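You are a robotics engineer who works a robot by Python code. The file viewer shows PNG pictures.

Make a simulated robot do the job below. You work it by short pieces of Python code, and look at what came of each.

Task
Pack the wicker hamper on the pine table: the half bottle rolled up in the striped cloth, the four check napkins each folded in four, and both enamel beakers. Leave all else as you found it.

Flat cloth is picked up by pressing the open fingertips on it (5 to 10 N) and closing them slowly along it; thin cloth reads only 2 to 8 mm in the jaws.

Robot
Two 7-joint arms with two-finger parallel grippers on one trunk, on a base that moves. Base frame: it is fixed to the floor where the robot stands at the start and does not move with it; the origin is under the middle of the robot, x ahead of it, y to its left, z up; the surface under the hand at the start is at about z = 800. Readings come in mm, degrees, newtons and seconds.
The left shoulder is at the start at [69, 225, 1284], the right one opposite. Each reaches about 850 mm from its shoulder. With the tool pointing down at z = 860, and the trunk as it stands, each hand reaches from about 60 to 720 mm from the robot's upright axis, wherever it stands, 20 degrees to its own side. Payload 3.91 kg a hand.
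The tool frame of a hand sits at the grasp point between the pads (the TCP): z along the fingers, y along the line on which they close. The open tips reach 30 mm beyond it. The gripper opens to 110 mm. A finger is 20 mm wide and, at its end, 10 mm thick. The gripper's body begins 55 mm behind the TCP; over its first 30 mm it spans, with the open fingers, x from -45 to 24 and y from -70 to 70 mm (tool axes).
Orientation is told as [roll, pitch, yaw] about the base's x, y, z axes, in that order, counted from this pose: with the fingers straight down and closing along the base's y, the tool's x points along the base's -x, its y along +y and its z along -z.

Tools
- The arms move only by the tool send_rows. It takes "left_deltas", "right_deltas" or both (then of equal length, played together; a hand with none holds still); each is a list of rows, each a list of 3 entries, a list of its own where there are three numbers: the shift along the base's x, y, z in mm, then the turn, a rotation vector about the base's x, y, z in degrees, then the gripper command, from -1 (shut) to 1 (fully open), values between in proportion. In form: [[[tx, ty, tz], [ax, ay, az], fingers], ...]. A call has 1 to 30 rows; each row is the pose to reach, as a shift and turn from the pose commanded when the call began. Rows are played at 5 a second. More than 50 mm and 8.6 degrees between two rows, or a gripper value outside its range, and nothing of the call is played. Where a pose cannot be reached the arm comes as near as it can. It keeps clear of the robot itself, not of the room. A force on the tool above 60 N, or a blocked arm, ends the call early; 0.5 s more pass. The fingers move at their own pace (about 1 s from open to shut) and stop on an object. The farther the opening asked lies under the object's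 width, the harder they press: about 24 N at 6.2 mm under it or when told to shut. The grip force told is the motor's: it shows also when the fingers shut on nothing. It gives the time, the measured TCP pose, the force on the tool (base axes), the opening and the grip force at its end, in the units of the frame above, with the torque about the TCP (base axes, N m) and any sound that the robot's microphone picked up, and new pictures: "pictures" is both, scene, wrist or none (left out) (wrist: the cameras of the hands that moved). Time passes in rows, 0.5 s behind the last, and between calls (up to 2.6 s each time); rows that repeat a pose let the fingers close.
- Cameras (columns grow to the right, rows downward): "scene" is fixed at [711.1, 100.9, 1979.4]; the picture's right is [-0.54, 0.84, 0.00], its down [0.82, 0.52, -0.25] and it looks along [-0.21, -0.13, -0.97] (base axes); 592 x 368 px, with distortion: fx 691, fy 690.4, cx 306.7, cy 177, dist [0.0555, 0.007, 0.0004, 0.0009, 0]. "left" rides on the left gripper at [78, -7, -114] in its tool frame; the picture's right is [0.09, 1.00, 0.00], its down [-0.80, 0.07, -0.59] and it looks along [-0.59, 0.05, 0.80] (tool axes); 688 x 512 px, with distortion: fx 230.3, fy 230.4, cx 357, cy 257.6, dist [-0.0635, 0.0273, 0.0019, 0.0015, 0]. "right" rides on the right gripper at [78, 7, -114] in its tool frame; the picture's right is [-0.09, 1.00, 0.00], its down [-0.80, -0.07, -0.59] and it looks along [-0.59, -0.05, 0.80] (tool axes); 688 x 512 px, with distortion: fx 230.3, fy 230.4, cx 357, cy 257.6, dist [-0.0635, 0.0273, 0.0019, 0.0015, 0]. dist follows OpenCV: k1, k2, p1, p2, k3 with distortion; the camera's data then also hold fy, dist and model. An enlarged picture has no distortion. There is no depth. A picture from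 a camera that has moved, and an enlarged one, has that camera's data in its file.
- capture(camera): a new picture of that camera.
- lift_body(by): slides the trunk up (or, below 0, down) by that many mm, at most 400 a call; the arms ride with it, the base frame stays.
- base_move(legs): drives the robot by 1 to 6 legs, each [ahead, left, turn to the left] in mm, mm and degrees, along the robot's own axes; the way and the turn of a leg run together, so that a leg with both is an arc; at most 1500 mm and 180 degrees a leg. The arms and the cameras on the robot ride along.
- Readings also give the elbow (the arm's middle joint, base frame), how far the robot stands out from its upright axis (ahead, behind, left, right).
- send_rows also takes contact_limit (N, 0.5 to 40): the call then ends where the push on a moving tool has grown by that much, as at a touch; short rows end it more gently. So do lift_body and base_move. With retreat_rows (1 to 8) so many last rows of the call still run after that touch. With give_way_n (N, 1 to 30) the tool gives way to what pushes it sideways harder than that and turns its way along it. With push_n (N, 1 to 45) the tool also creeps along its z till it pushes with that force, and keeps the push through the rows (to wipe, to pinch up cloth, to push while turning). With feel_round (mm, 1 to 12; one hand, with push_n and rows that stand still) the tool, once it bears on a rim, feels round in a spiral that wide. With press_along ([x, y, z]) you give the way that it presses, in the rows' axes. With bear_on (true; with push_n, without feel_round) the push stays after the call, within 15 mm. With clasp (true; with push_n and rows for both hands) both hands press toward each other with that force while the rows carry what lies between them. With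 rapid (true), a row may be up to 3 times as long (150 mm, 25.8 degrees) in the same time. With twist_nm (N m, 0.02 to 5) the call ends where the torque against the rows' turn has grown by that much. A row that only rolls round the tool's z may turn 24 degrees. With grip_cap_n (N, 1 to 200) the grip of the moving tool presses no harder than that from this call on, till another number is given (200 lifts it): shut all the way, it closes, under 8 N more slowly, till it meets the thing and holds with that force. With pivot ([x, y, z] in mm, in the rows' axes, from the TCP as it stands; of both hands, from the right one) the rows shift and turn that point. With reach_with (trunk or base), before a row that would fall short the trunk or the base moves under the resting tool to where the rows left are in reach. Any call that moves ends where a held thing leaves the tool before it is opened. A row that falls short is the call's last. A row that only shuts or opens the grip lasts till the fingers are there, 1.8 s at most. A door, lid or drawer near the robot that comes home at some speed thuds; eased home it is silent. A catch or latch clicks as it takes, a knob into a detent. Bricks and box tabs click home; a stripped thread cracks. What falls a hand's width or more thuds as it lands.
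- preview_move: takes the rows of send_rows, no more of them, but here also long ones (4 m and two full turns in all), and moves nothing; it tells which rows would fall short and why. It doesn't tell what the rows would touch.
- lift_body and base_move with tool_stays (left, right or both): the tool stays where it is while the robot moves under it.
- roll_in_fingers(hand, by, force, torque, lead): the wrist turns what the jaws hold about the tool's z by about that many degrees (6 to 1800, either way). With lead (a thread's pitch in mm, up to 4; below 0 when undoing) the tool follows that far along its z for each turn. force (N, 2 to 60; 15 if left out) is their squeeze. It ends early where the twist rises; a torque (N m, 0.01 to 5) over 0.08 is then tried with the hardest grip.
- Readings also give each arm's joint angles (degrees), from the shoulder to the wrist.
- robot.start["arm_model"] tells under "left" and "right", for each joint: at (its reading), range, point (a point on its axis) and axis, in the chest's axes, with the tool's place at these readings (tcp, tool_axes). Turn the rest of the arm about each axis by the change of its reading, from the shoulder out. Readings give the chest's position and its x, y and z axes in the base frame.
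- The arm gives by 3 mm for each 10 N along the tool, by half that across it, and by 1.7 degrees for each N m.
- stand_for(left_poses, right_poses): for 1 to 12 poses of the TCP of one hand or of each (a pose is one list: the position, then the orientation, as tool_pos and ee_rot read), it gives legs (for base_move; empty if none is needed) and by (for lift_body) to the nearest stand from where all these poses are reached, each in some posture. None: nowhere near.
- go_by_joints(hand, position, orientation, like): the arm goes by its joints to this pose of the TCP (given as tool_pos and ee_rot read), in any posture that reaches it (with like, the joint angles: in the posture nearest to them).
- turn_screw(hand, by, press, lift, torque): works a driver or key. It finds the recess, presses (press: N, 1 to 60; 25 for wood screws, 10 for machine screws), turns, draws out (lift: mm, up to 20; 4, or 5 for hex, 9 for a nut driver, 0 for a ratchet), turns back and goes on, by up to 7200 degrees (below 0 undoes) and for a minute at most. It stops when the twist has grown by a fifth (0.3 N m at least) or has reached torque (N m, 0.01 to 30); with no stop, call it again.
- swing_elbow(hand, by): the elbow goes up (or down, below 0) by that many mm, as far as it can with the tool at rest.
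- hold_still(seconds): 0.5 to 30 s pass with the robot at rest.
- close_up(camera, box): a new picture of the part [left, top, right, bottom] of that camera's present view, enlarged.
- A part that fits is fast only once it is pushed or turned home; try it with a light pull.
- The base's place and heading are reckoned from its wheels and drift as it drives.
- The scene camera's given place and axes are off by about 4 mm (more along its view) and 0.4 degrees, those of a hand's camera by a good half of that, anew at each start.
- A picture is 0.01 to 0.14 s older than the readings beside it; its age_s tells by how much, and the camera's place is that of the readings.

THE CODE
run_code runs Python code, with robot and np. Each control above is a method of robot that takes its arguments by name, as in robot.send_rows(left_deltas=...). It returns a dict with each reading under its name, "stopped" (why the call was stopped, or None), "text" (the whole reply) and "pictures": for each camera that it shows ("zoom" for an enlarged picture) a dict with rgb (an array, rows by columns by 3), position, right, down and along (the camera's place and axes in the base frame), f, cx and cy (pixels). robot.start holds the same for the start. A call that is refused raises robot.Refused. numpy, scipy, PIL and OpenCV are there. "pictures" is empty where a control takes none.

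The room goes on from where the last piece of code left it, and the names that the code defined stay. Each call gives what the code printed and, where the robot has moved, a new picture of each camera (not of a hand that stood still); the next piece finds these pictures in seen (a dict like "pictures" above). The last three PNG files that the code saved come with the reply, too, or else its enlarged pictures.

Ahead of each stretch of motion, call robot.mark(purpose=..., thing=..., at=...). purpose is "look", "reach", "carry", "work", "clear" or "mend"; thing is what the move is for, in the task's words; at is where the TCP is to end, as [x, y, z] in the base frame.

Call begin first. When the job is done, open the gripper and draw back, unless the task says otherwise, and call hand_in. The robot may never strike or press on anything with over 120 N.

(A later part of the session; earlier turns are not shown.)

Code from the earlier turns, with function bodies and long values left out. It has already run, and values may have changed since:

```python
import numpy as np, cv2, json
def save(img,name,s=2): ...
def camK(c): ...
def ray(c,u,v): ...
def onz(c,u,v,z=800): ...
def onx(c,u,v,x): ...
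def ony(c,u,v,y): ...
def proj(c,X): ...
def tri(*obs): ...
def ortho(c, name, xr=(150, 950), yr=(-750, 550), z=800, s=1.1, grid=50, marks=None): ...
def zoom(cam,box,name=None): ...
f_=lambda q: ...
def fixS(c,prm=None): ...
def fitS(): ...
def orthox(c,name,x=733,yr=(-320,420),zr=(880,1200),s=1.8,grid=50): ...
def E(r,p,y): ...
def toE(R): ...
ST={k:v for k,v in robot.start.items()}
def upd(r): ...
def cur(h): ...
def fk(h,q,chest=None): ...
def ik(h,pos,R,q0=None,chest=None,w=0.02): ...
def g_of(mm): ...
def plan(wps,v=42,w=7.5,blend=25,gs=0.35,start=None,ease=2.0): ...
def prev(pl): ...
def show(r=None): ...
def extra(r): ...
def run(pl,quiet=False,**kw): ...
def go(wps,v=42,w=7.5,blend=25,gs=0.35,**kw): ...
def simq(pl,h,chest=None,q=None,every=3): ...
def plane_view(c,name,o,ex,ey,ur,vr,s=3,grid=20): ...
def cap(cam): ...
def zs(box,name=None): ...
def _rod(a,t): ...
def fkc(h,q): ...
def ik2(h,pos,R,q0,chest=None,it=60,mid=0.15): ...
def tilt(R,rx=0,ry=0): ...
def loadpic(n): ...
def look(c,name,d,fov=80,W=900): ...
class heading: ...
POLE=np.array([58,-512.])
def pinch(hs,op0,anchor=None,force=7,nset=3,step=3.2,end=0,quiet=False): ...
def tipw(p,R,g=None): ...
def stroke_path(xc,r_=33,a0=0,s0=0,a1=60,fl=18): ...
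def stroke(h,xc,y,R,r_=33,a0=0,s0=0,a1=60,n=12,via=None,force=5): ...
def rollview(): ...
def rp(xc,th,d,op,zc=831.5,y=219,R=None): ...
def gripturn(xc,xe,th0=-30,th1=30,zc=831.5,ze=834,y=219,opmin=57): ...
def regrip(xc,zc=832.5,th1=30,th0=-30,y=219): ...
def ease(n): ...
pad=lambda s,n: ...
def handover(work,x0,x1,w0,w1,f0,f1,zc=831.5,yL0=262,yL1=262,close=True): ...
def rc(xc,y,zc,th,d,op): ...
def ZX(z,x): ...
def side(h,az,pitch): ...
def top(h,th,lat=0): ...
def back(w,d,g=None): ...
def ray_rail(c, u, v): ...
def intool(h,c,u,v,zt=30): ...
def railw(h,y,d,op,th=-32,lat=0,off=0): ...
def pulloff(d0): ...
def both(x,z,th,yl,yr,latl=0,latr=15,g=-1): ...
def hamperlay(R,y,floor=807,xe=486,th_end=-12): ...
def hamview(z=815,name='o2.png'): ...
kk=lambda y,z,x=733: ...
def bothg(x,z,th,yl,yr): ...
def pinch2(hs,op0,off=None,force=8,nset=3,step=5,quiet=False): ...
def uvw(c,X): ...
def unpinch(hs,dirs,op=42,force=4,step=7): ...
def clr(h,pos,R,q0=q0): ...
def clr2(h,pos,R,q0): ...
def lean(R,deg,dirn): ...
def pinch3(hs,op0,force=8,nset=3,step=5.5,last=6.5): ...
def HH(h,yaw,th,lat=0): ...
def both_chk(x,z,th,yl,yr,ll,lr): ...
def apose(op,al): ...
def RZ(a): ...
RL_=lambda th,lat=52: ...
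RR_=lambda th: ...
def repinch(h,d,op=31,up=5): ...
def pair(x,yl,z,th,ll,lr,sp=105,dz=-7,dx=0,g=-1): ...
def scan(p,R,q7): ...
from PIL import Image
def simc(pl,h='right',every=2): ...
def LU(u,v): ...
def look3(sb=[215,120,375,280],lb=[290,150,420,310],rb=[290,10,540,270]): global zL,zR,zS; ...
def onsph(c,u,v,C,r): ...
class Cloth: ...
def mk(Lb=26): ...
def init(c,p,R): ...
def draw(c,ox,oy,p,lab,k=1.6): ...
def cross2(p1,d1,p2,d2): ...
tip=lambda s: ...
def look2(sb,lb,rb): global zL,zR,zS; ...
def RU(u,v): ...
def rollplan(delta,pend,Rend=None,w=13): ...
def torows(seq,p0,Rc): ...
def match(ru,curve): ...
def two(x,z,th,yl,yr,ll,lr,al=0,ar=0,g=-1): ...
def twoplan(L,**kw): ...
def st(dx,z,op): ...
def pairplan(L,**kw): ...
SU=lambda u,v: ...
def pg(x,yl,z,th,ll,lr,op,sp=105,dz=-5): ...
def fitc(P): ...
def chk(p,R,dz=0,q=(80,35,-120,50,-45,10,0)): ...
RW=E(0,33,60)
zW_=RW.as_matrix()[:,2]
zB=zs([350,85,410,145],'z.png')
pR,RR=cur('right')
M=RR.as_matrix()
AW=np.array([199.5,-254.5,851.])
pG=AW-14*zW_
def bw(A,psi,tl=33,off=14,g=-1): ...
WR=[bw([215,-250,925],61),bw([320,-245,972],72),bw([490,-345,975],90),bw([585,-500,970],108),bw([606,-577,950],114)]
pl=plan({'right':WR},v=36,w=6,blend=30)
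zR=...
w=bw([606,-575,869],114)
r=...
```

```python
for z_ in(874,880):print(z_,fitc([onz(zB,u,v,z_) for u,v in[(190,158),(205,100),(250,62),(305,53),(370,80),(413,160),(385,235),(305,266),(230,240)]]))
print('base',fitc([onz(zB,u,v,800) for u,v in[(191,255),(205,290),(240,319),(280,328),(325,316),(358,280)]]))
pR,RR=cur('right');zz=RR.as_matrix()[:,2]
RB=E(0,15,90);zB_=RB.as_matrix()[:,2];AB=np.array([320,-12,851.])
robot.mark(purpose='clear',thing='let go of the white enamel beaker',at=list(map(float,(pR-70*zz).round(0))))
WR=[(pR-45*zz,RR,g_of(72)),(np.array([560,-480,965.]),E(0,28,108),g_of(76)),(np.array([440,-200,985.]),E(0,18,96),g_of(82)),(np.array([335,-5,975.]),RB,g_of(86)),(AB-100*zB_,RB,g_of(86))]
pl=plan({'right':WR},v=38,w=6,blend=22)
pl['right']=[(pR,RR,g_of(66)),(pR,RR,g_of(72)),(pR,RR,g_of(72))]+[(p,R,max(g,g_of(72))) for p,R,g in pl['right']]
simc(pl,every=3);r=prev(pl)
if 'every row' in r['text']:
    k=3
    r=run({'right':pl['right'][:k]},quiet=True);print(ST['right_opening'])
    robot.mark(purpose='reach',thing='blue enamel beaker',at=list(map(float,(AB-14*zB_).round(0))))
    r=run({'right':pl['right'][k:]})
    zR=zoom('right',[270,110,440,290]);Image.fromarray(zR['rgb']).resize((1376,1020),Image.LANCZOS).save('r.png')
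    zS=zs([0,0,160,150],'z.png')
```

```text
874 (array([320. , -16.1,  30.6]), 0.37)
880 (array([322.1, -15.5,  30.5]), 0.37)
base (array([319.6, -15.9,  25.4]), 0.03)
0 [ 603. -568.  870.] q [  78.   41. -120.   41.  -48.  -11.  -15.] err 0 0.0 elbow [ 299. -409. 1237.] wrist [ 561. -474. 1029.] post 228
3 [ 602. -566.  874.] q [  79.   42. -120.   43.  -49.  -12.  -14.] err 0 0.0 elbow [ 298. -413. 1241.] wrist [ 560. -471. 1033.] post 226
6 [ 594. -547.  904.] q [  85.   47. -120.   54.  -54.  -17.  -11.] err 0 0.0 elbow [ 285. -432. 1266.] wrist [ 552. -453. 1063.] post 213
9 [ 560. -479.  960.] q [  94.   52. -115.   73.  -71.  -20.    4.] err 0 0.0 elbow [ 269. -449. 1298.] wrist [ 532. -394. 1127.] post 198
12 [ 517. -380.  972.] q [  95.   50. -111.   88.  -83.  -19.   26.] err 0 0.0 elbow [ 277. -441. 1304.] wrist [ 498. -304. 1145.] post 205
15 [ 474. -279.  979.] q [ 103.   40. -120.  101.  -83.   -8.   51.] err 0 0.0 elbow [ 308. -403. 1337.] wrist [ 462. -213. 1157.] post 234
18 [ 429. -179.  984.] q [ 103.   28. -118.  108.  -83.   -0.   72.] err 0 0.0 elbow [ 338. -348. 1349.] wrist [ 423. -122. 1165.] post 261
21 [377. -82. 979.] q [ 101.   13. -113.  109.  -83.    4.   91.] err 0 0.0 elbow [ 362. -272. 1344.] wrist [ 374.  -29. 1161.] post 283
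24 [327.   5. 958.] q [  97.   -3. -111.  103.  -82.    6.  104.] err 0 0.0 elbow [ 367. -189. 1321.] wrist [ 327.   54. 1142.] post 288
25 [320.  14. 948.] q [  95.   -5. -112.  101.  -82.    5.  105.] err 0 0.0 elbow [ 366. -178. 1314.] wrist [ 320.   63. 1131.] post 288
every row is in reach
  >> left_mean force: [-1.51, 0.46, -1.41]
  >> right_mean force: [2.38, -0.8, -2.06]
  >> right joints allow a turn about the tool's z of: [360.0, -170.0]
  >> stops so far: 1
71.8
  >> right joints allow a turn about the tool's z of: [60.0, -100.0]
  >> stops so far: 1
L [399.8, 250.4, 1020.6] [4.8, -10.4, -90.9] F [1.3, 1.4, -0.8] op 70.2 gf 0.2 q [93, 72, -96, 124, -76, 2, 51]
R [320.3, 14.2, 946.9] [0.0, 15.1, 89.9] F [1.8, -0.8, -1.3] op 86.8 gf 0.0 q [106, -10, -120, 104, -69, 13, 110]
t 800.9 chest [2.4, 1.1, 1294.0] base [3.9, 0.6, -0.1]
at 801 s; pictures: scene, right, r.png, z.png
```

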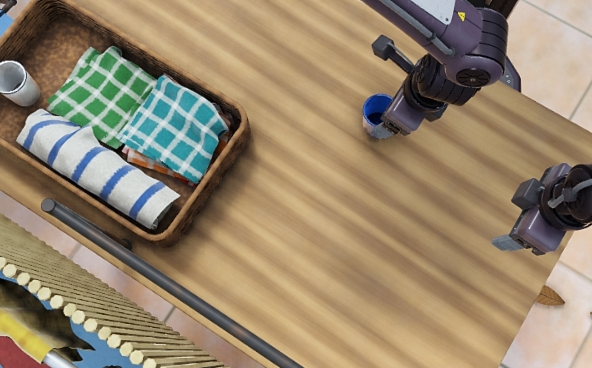

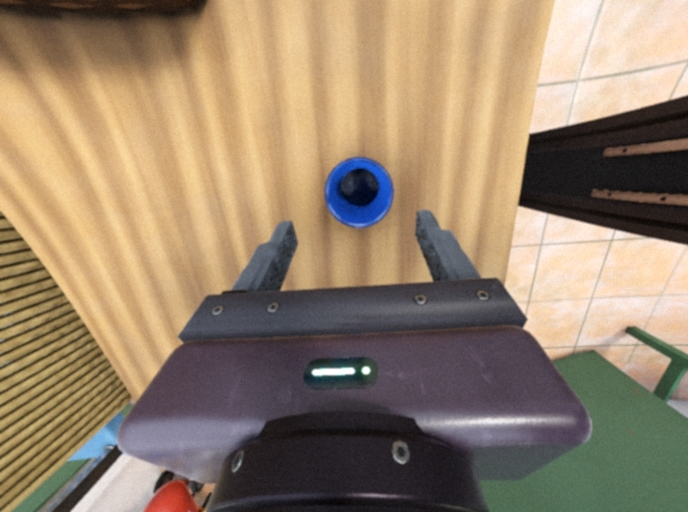

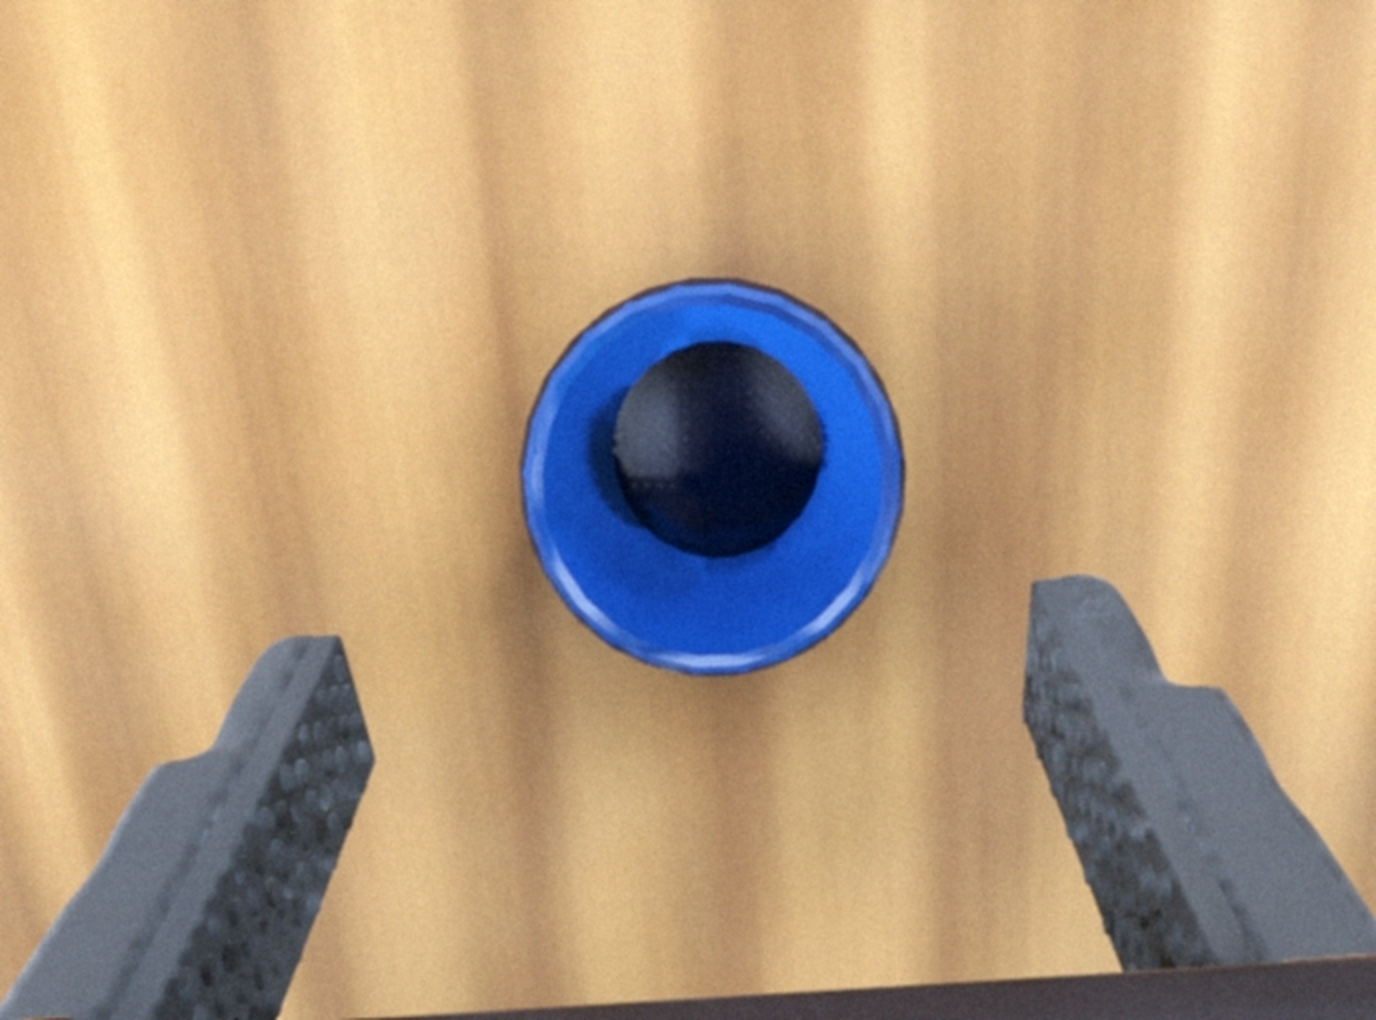

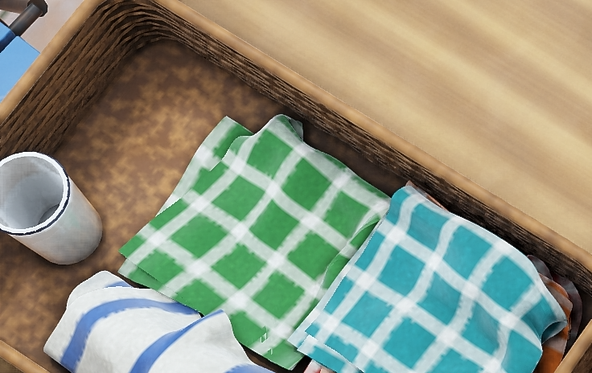

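```python
pts=[(522,470),(545,375),(620,300),(715,278),(810,303),(880,378),(905,470),(880,580),(810,650),(712,676),(615,650),(545,575)]
c1,e=fitc([onz(zR,u/2,v/2,874) for u,v in pts]);c2,e2=fitc([onz(zR,(u+16)/2,(v-12)/2,874) for u,v in pts]);print(c1,c2,e)
AB=np.array([(c1[0]+c2[0])/2,(c1[1]+c2[1])/2,853.]);pG=AB-8*zB_;print(AB,pG)
if np.hypot(AB[0]-320,AB[1]+14)<8:
    robot.mark(purpose='reach',thing='blue enamel beaker',at=list(map(float,pG.round(0))))
    r=go({'right':[(pG,RB,g_of(80))]},v=22,w=5,quiet=True)
    if not r['stopped']:
        r=run({'right':[(pG,RB,-1)]*2},grip_cap_n=16)
```

```text
[317.8 -11.3  30. ] [315.2 -12.9  29.8] 0.18
[316.5 -12.1 853. ] [316.5        -10.02944764 860.72740661]
  >> right joints allow a turn about the tool's z of: [70.0, -90.0]
  >> stops so far: 1
  >> right joints allow a turn about the tool's z of: [70.0, -90.0]
  >> stops so far: 1
L [399.7, 250.3, 1020.7] [4.8, -10.4, -91.0] F [0.1, 1.7, -0.8] op 70.2 gf 0.0 q [93, 72, -96, 123, -76, 2, 51]
R [316.7, -9.9, 860.4] [0.4, 15.0, 89.9] F [0.3, -1.2, -0.6] op 58.9 gf 14.0 q [93, -10, -128, 98, -65, 2, 106]
t 803.9 chest [2.4, 1.0, 1295.1] base [3.9, 0.6, -0.1]
at 804 s; pictures: scene, right
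```

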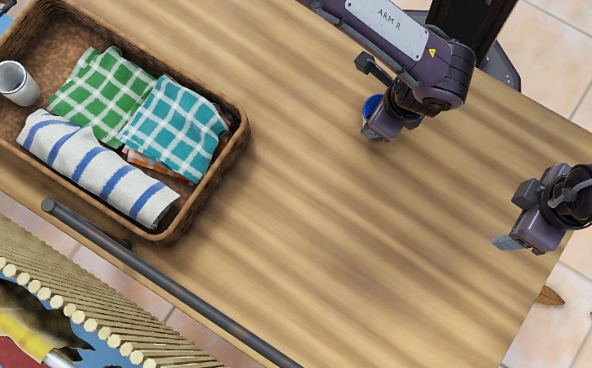

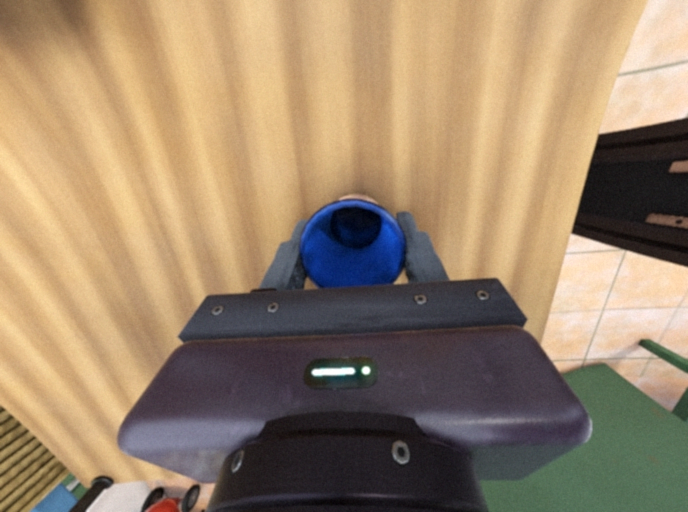

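```python
bb=lambda A,psi=90:bw(A,psi,15,8)
WR=[bb([325,-18,930]),bb([400,-110,975]),bb([520,-330,975]),bb([530,-520,968]),bb([514,-577,955]),bb([514,-577,905]),bb([514,-577,871])]
pl=plan({'right':WR},v=36,w=6,blend=18)
simc(pl,every=2);r=prev(pl)
print([ (p+8*R.as_matrix()[:,2]).round(0) for p,R,g in pl['right'][-8:]])
```

```text
0 [318. -11. 875.] q [  95.   -8. -127.  100.  -66.    3.  106.] err 0 0.0 elbow [ 363. -163. 1308.] wrist [ 319.   38. 1059.] post 290
2 [330. -23. 936.] q [ 103.   -3. -122.  107.  -70.    8.  106.] err 0 0.0 elbow [ 362. -190. 1352.] wrist [ 330.   26. 1120.] post 290
4 [369. -70. 964.] q [ 108.    7. -123.  110.  -70.   10.   98.] err 0 0.0 elbow [ 357. -240. 1380.] wrist [ 369.  -21. 1148.] post 289
6 [ 408. -123.  982.] q [ 113.   15. -127.  109.  -69.   11.   88.] err 0 0.0 elbow [ 344. -285. 1398.] wrist [ 408.  -74. 1166.] post 281
8 [ 441. -184.  983.] q [ 115.   23. -133.  107.  -67.   10.   77.] err 0 0.0 elbow [ 331. -324. 1402.] wrist [ 441. -134. 1166.] post 269
10 [ 475. -245.  983.] q [ 116.   28. -139.  101.  -65.   10.   65.] err 0 0.0 elbow [ 317. -352. 1403.] wrist [ 475. -195. 1166.] post 258
12 [ 507. -306.  983.] q [ 117.   32. -144.   93.  -63.   12.   54.] err 0 0.0 elbow [ 309. -370. 1399.] wrist [ 507. -256. 1166.] post 249
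14 [ 522. -372.  981.] q [ 116.   37. -146.   87.  -63.   12.   43.] err 0 0.0 elbow [ 296. -396. 1389.] wrist [ 522. -322. 1165.] post 234
16 [ 526. -441.  979.] q [ 114.   44. -146.   80.  -63.   11.   32.] err 0 0.0 elbow [ 279. -422. 1373.] wrist [ 526. -392. 1162.] post 216
18 [ 528. -510.  975.] q [ 111.   48. -146.   70.  -62.   13.   21.] err 0 0.0 elbow [ 269. -437. 1358.] wrist [ 528. -461. 1159.] post 204
20 [ 516. -569.  956.] q [ 107.   51. -146.   62.  -59.   14.   13.] err 0 0.0 elbow [ 261. -449. 1338.] wrist [ 516. -519. 1140.] post 194
22 [ 514. -575.  894.] q [  96.   48. -145.   55.  -51.   15.   15.] err 0 0.0 elbow [ 277. -439. 1301.] wrist [ 514. -526. 1077.] post 207
23 [ 514. -575.  879.] q [  93.   47. -144.   53.  -50.   16.   16.] err 0 0.0 elbow [ 281. -435. 1291.] wrist [ 514. -526. 1062.] post 211
every row is in reach
[array([ 526., -443.,  971.]), array([ 528., -478.,  970.]), array([ 528., -512.,  968.]), array([ 523., -545.,  962.]), array([ 516., -571.,  949.]), array([ 514., -577.,  919.]), array([ 514., -577.,  886.]), array([ 514., -577.,  871.])]
at 804 s; pictures: scene
```

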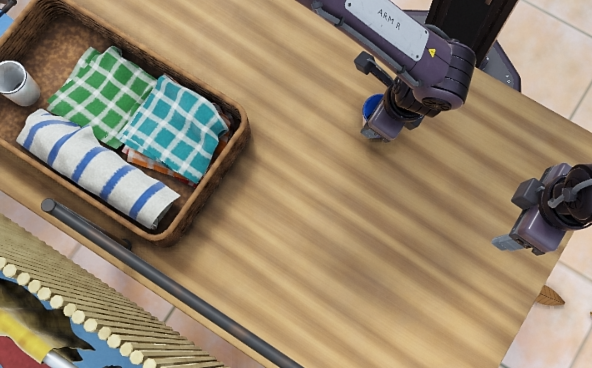

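```python
pl=plan({'right':WR[:5]+[bb([514,-577,930])]},v=36,w=6,blend=18)
last=pl['right'][-1]
pl['right']+=[bb([514,-577,z_]) for z_ in(916,900,886,877,871)]
robot.mark(purpose='carry',thing='blue enamel beaker into the hamper',at=list(map(float,bb([514,-577,860])[0].round(0))))
r=run(pl);e_=np.array(ST['right_elbow']);print(e_,np.linalg.norm(e_[:2]-POLE))
if not r['stopped']:
    r=run({'right':[bb([514,-577,z_]) for z_ in(867,864,861.5,859.5,857.5,855.5)]},contact_limit=5)
    print('A',(cur('right')[0]+8*cur('right')[1].as_matrix()[:,2]).round(1))
```

```text
>> right joints allow a turn about the tool's z of: [190.0, -190.0]
  >> stops so far: 1
L [399.8, 248.6, 1021.0] [4.8, -10.3, -90.9] F [-0.2, 0.6, -0.1] op 70.2 gf 0.1 q [93, 72, -96, 124, -76, 2, 50]
R [514.2, -573.1, 878.8] [-0.2, 15.1, 89.9] F [0.3, -1.3, -1.8] op 58.9 gf 14.0 q [87, 53, -125, 53, -59, 5, 6]
t 810.4 chest [3.4, -1.8, 1294.4] base [4.0, 0.6, -0.1]
[ 262. -455. 1273.] 211.81359729724625
  >> right joints allow a turn about the tool's z of: [190.0, -190.0]
  >> stops so far: 1
  >> stopped in row 6 (right hand): the force on the tool changed by as much as was asked; the commanded pose now lies on the row's line, as far along as the tool got
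STOPPED stopped in row 6 (right hand): the force on the tool changed by as much as was asked; the commanded pose now lies on the row's line, as far along as the tool got
L [399.8, 248.6, 1020.9] [4.8, -10.3, -90.9] F [0.2, 1.9, 0.3] op 70.2 gf 0.0 q [93, 72, -96, 124, -76, 2, 51]
R [514.5, -575.8, 866.8] [0.1, 14.6, 89.9] F [1.7, 0.1, -0.1] op 58.9 gf 14.2 q [84, 51, -125, 50, -58, 7, 6]
t 812.2 chest [3.3, -1.5, 1294.4] base [4.0, 0.6, -0.1]
A [ 514.5 -577.8  859.1]
at 812 s; pictures: scene, right
```

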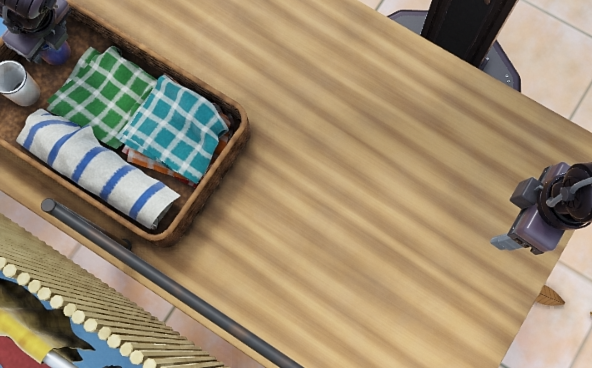

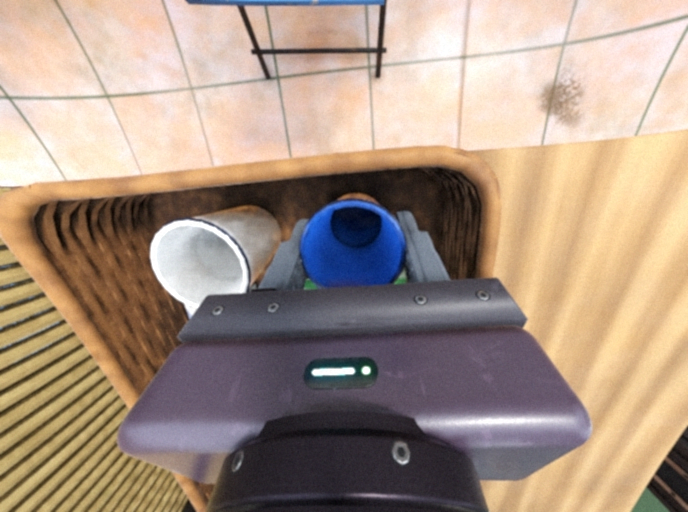

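```python
pR,RR=cur('right');zz=RR.as_matrix()[:,2]
WR=[(pR-75*zz,RR,g_of(72)),(np.array([525,-470,1010.]),E(0,12,90),g_of(84)),(np.array([490,-280,1040.]),E(0,4,90),g_of(100)),(np.array([420,-110,1040.]),HH('right',90,-5,6),1.0)]
pl=plan({'right':WR},v=36,w=6,blend=20)
pl['right']=[(pR,RR,g_of(66)),(pR,RR,g_of(72)),(pR,RR,g_of(72))]+[(p,R,max(g,g_of(72))) for p,R,g in pl['right']]
simc(pl,every=3);r=prev(pl)
if 'every row' in r['text']:
    robot.mark(purpose='clear',thing='let go of the blue enamel beaker and draw back',at=[420.,-110.,1040.])
    r=run(pl)
    zS=zs([0,0,270,260]);Image.fromarray(zS['rgb']).resize((1480,932),Image.LANCZOS).save('z.png')
    hamview(z=835)
    zR=zoom('right',[60,0,440,200]);Image.fromarray(zR['rgb']).resize((1376,1020),Image.LANCZOS).save('r.png')
```

```text
0 [ 514. -576.  867.] q [  84.   50. -125.   48.  -57.    8.    5.] err 0 0.0 elbow [ 272. -445. 1261.] wrist [ 515. -528. 1051.] post 201
3 [ 515. -574.  875.] q [  85.   51. -125.   50.  -59.    7.    6.] err 0 0.0 elbow [ 269. -448. 1266.] wrist [ 515. -526. 1059.] post 198
6 [ 515. -557.  931.] q [  95.   56. -124.   59.  -66.    3.    7.] err 0 0.0 elbow [ 253. -463. 1298.] wrist [ 515. -510. 1115.] post 182
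9 [ 523. -487.  996.] q [ 103.   56. -120.   71.  -77.    1.   15.] err 0 0.0 elbow [ 248. -464. 1327.] wrist [ 523. -446. 1181.] post 179
12 [ 510. -389. 1023.] q [ 106.   55. -116.   86.  -83.    3.   29.] err 0 0.0 elbow [ 252. -460. 1338.] wrist [ 510. -360. 1211.] post 183
15 [ 490. -286. 1038.] q [ 107.   50. -112.   98.  -83.    6.   46.] err 0 0.0 elbow [ 269. -444. 1347.] wrist [ 490. -272. 1228.] post 199
18 [ 452. -188. 1040.] q [ 105.   47. -107.  111.  -79.    6.   63.] err 0 0.0 elbow [ 283. -431. 1345.] wrist [ 443. -193. 1230.] post 212
21 [ 420. -110. 1040.] q [ 102.   41. -103.  118.  -75.    3.   77.] err 0 0.0 elbow [ 305. -406. 1342.] wrist [ 404. -130. 1228.] post 231
every row is in reach
  >> right joints allow a turn about the tool's z of: [90.0, -260.0]
  >> stops so far: 1
L [399.7, 249.2, 1020.9] [4.8, -10.3, -91.0] F [-0.1, 0.0, -0.7] op 70.2 gf 0.1 q [93, 72, -96, 124, -76, 2, 51]
R [419.4, -110.8, 1039.4] [-5.2, -5.6, 90.8] F [1.0, -0.1, -1.0] op 107.8 gf 0.1 q [110, 39, -111, 120, -69, 5, 79]
t 818.6 chest [2.7, -0.4, 1294.2] base [4.0, 0.6, -0.1]
at 819 s; pictures: scene, right, z.png, o2.png, r.png
```

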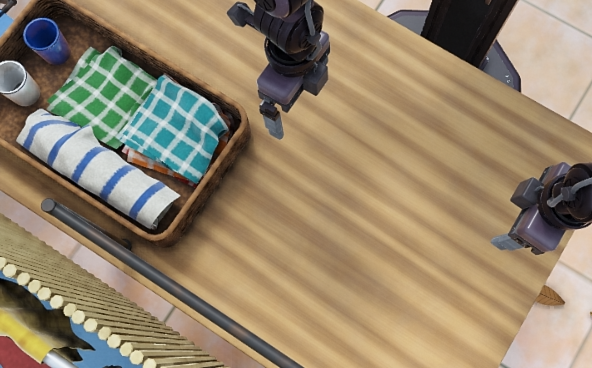

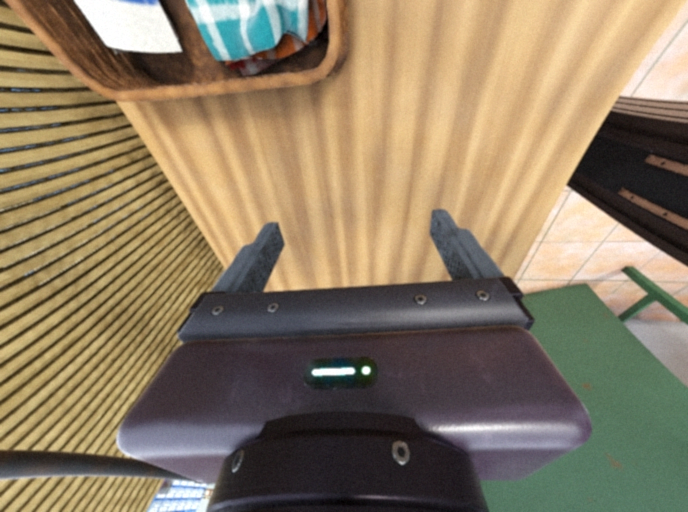

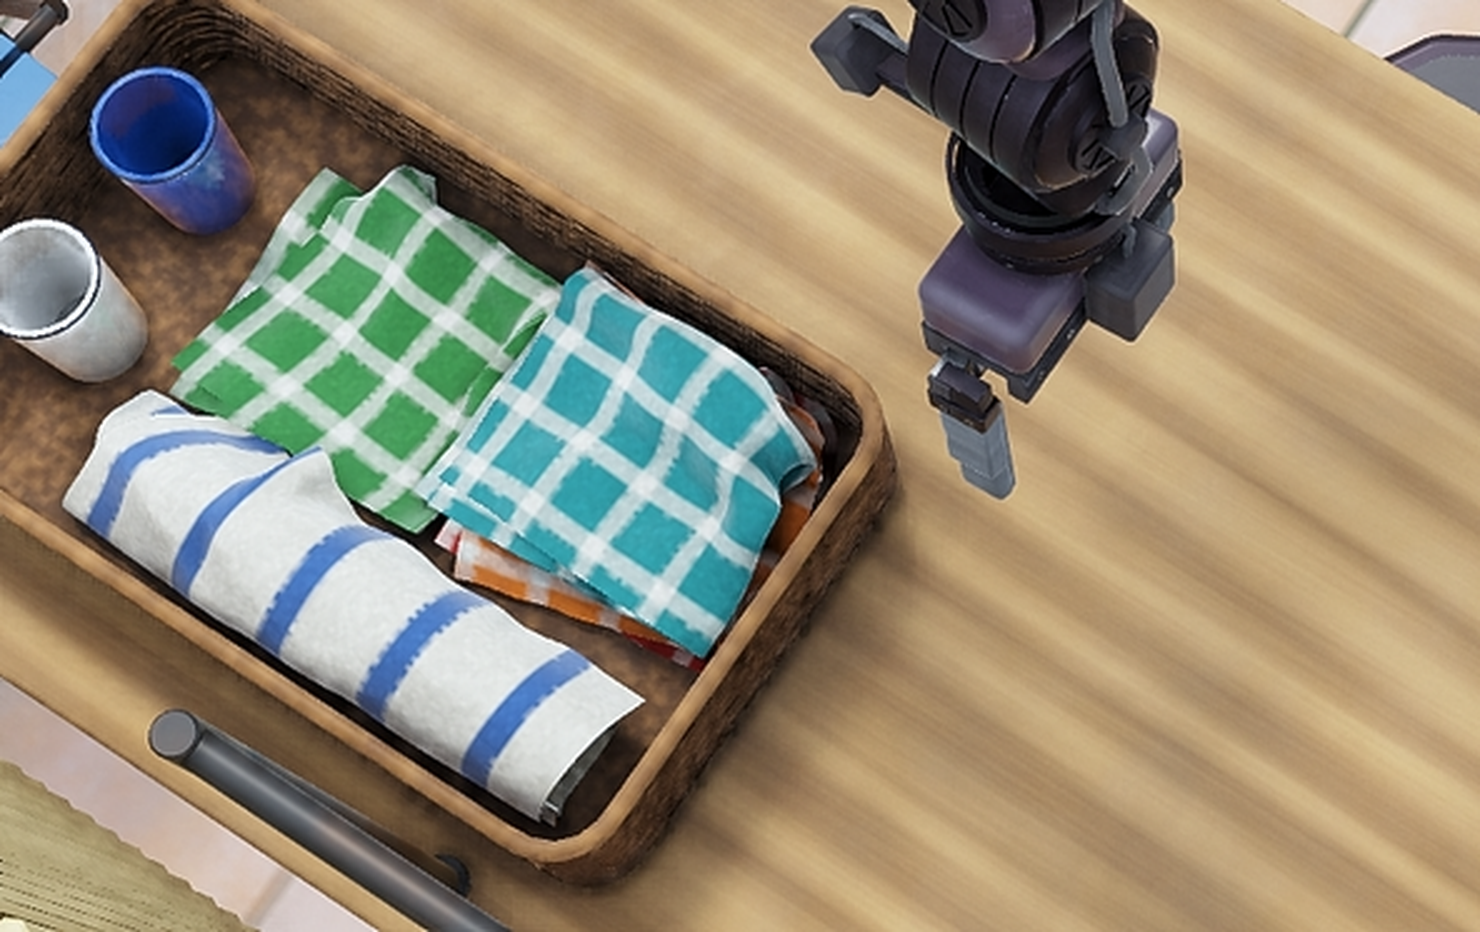

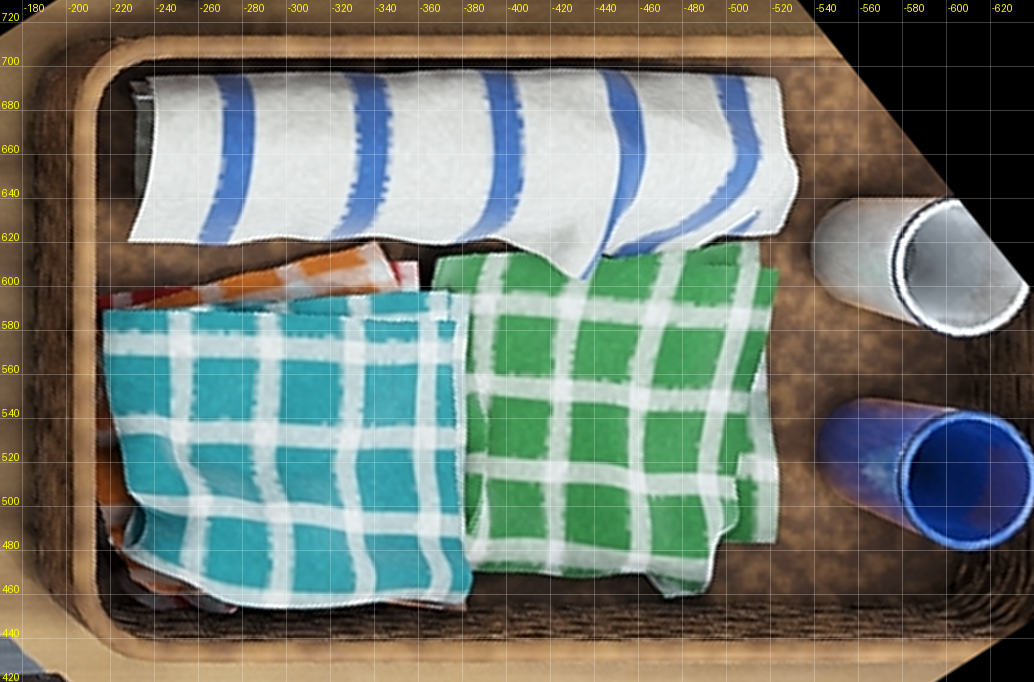

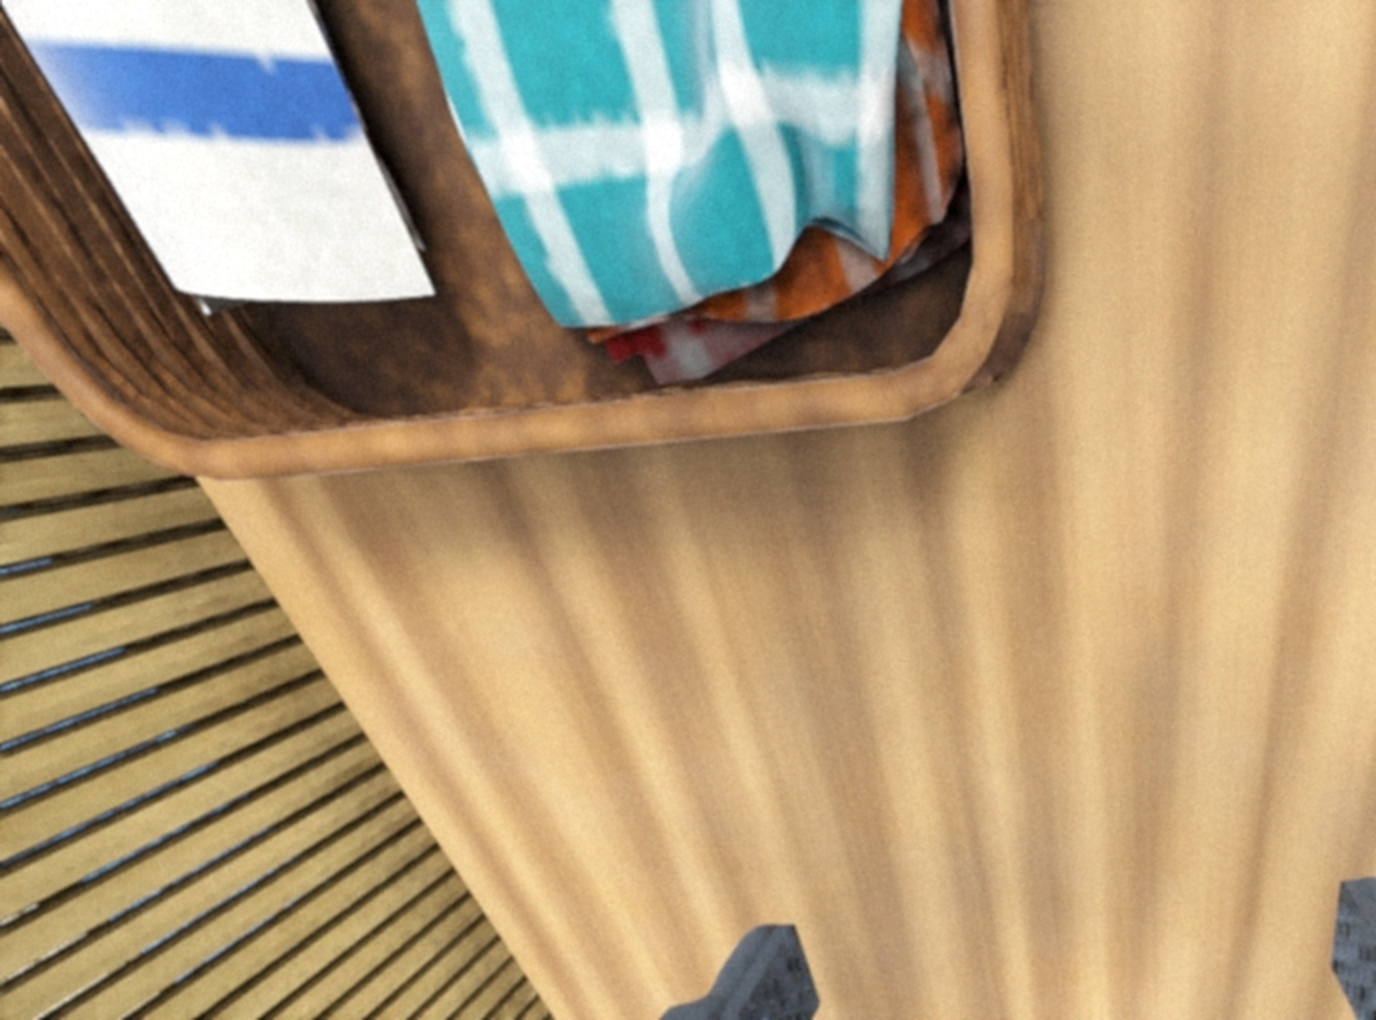

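```python
c0=robot.start['pictures']['scene'];c1=cap('scene')
Image.fromarray(np.vstack([c0['rgb'],c1['rgb']])).resize((1036,1288),Image.LANCZOS).save('s.png')
print('teal near-left corner',tri((zR,885/2,260/2),(zS,817/2.5,467/2.5)))
print('teal far-left corner',tri((zR,560/2,325/2),(zS,703/2.5,655/2.5)))
print('teal crossing',tri((zR,745/2,95/2),(zS,735/2.5,462/2.5)))
show()
```

```text
teal near-left corner (array([ 480.36833978, -219.50176375,  841.83911195]), [3.4, 3.4])
teal far-left corner (array([ 585.7414151 , -214.91381141,  830.86225021]), [3.6, 3.6])
teal crossing (array([ 503.1134948 , -249.35293471,  856.88405764]), [3.4, 3.4])
L [399.7, 249.2, 1020.9] [4.8, -10.3, -91.0] F [-0.1, 0.0, -0.7] op 70.2 gf 0.1 q [93, 72, -96, 124, -76, 2, 51]
R [419.4, -110.8, 1039.4] [-5.2, -5.6, 90.8] F [1.0, -0.1, -1.0] op 107.8 gf 0.1 q [110, 39, -111, 120, -69, 5, 79]
t 818.6 chest [2.7, -0.4, 1294.2] base [4.0, 0.6, -0.1]
at 819 s; pictures: s.png
```

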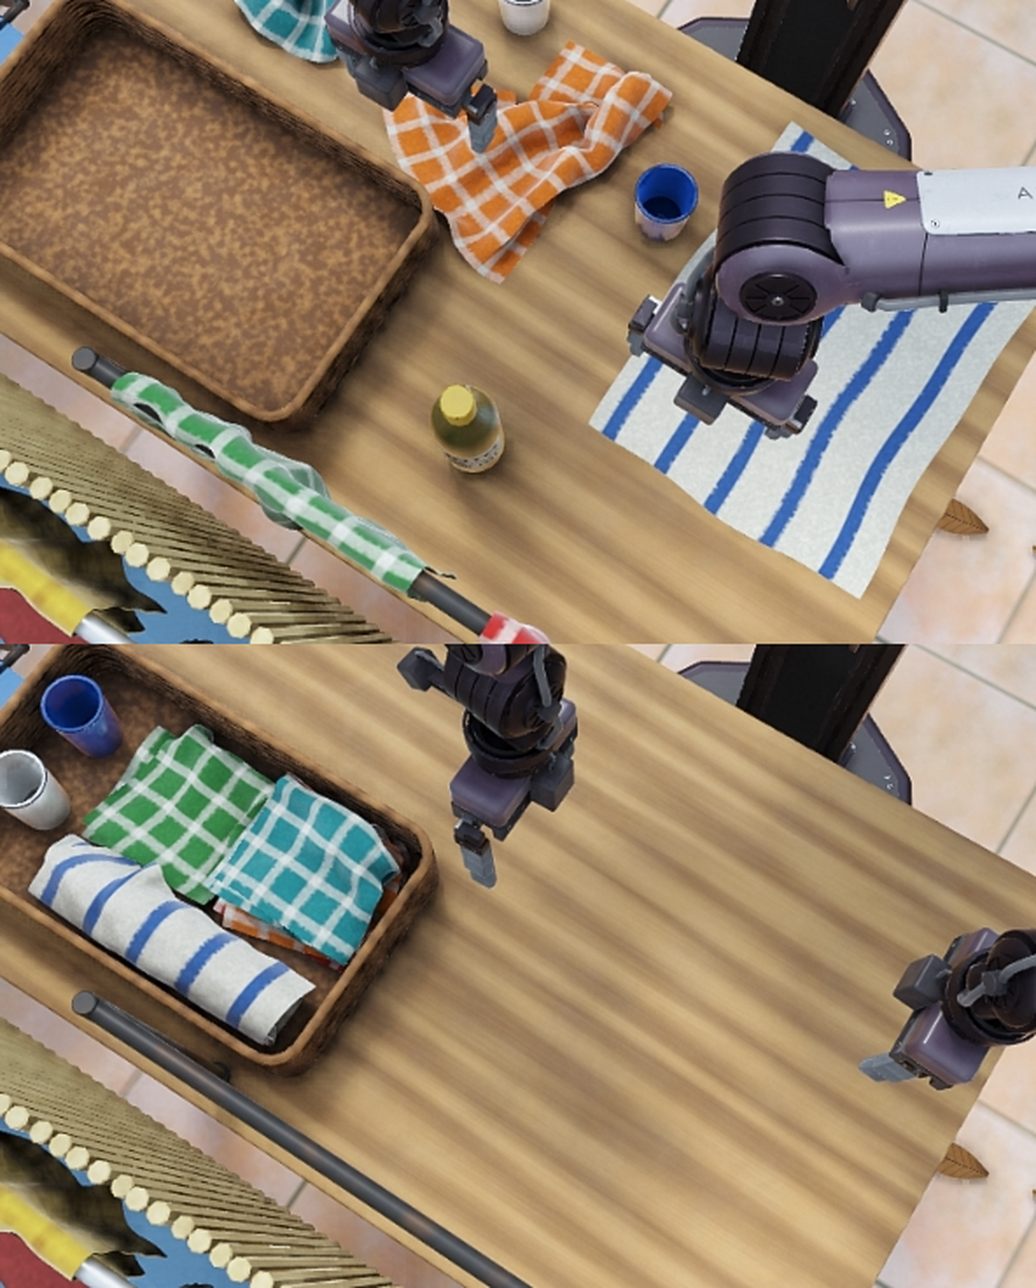

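Request:
hand_in()

```text
Handed in.
```

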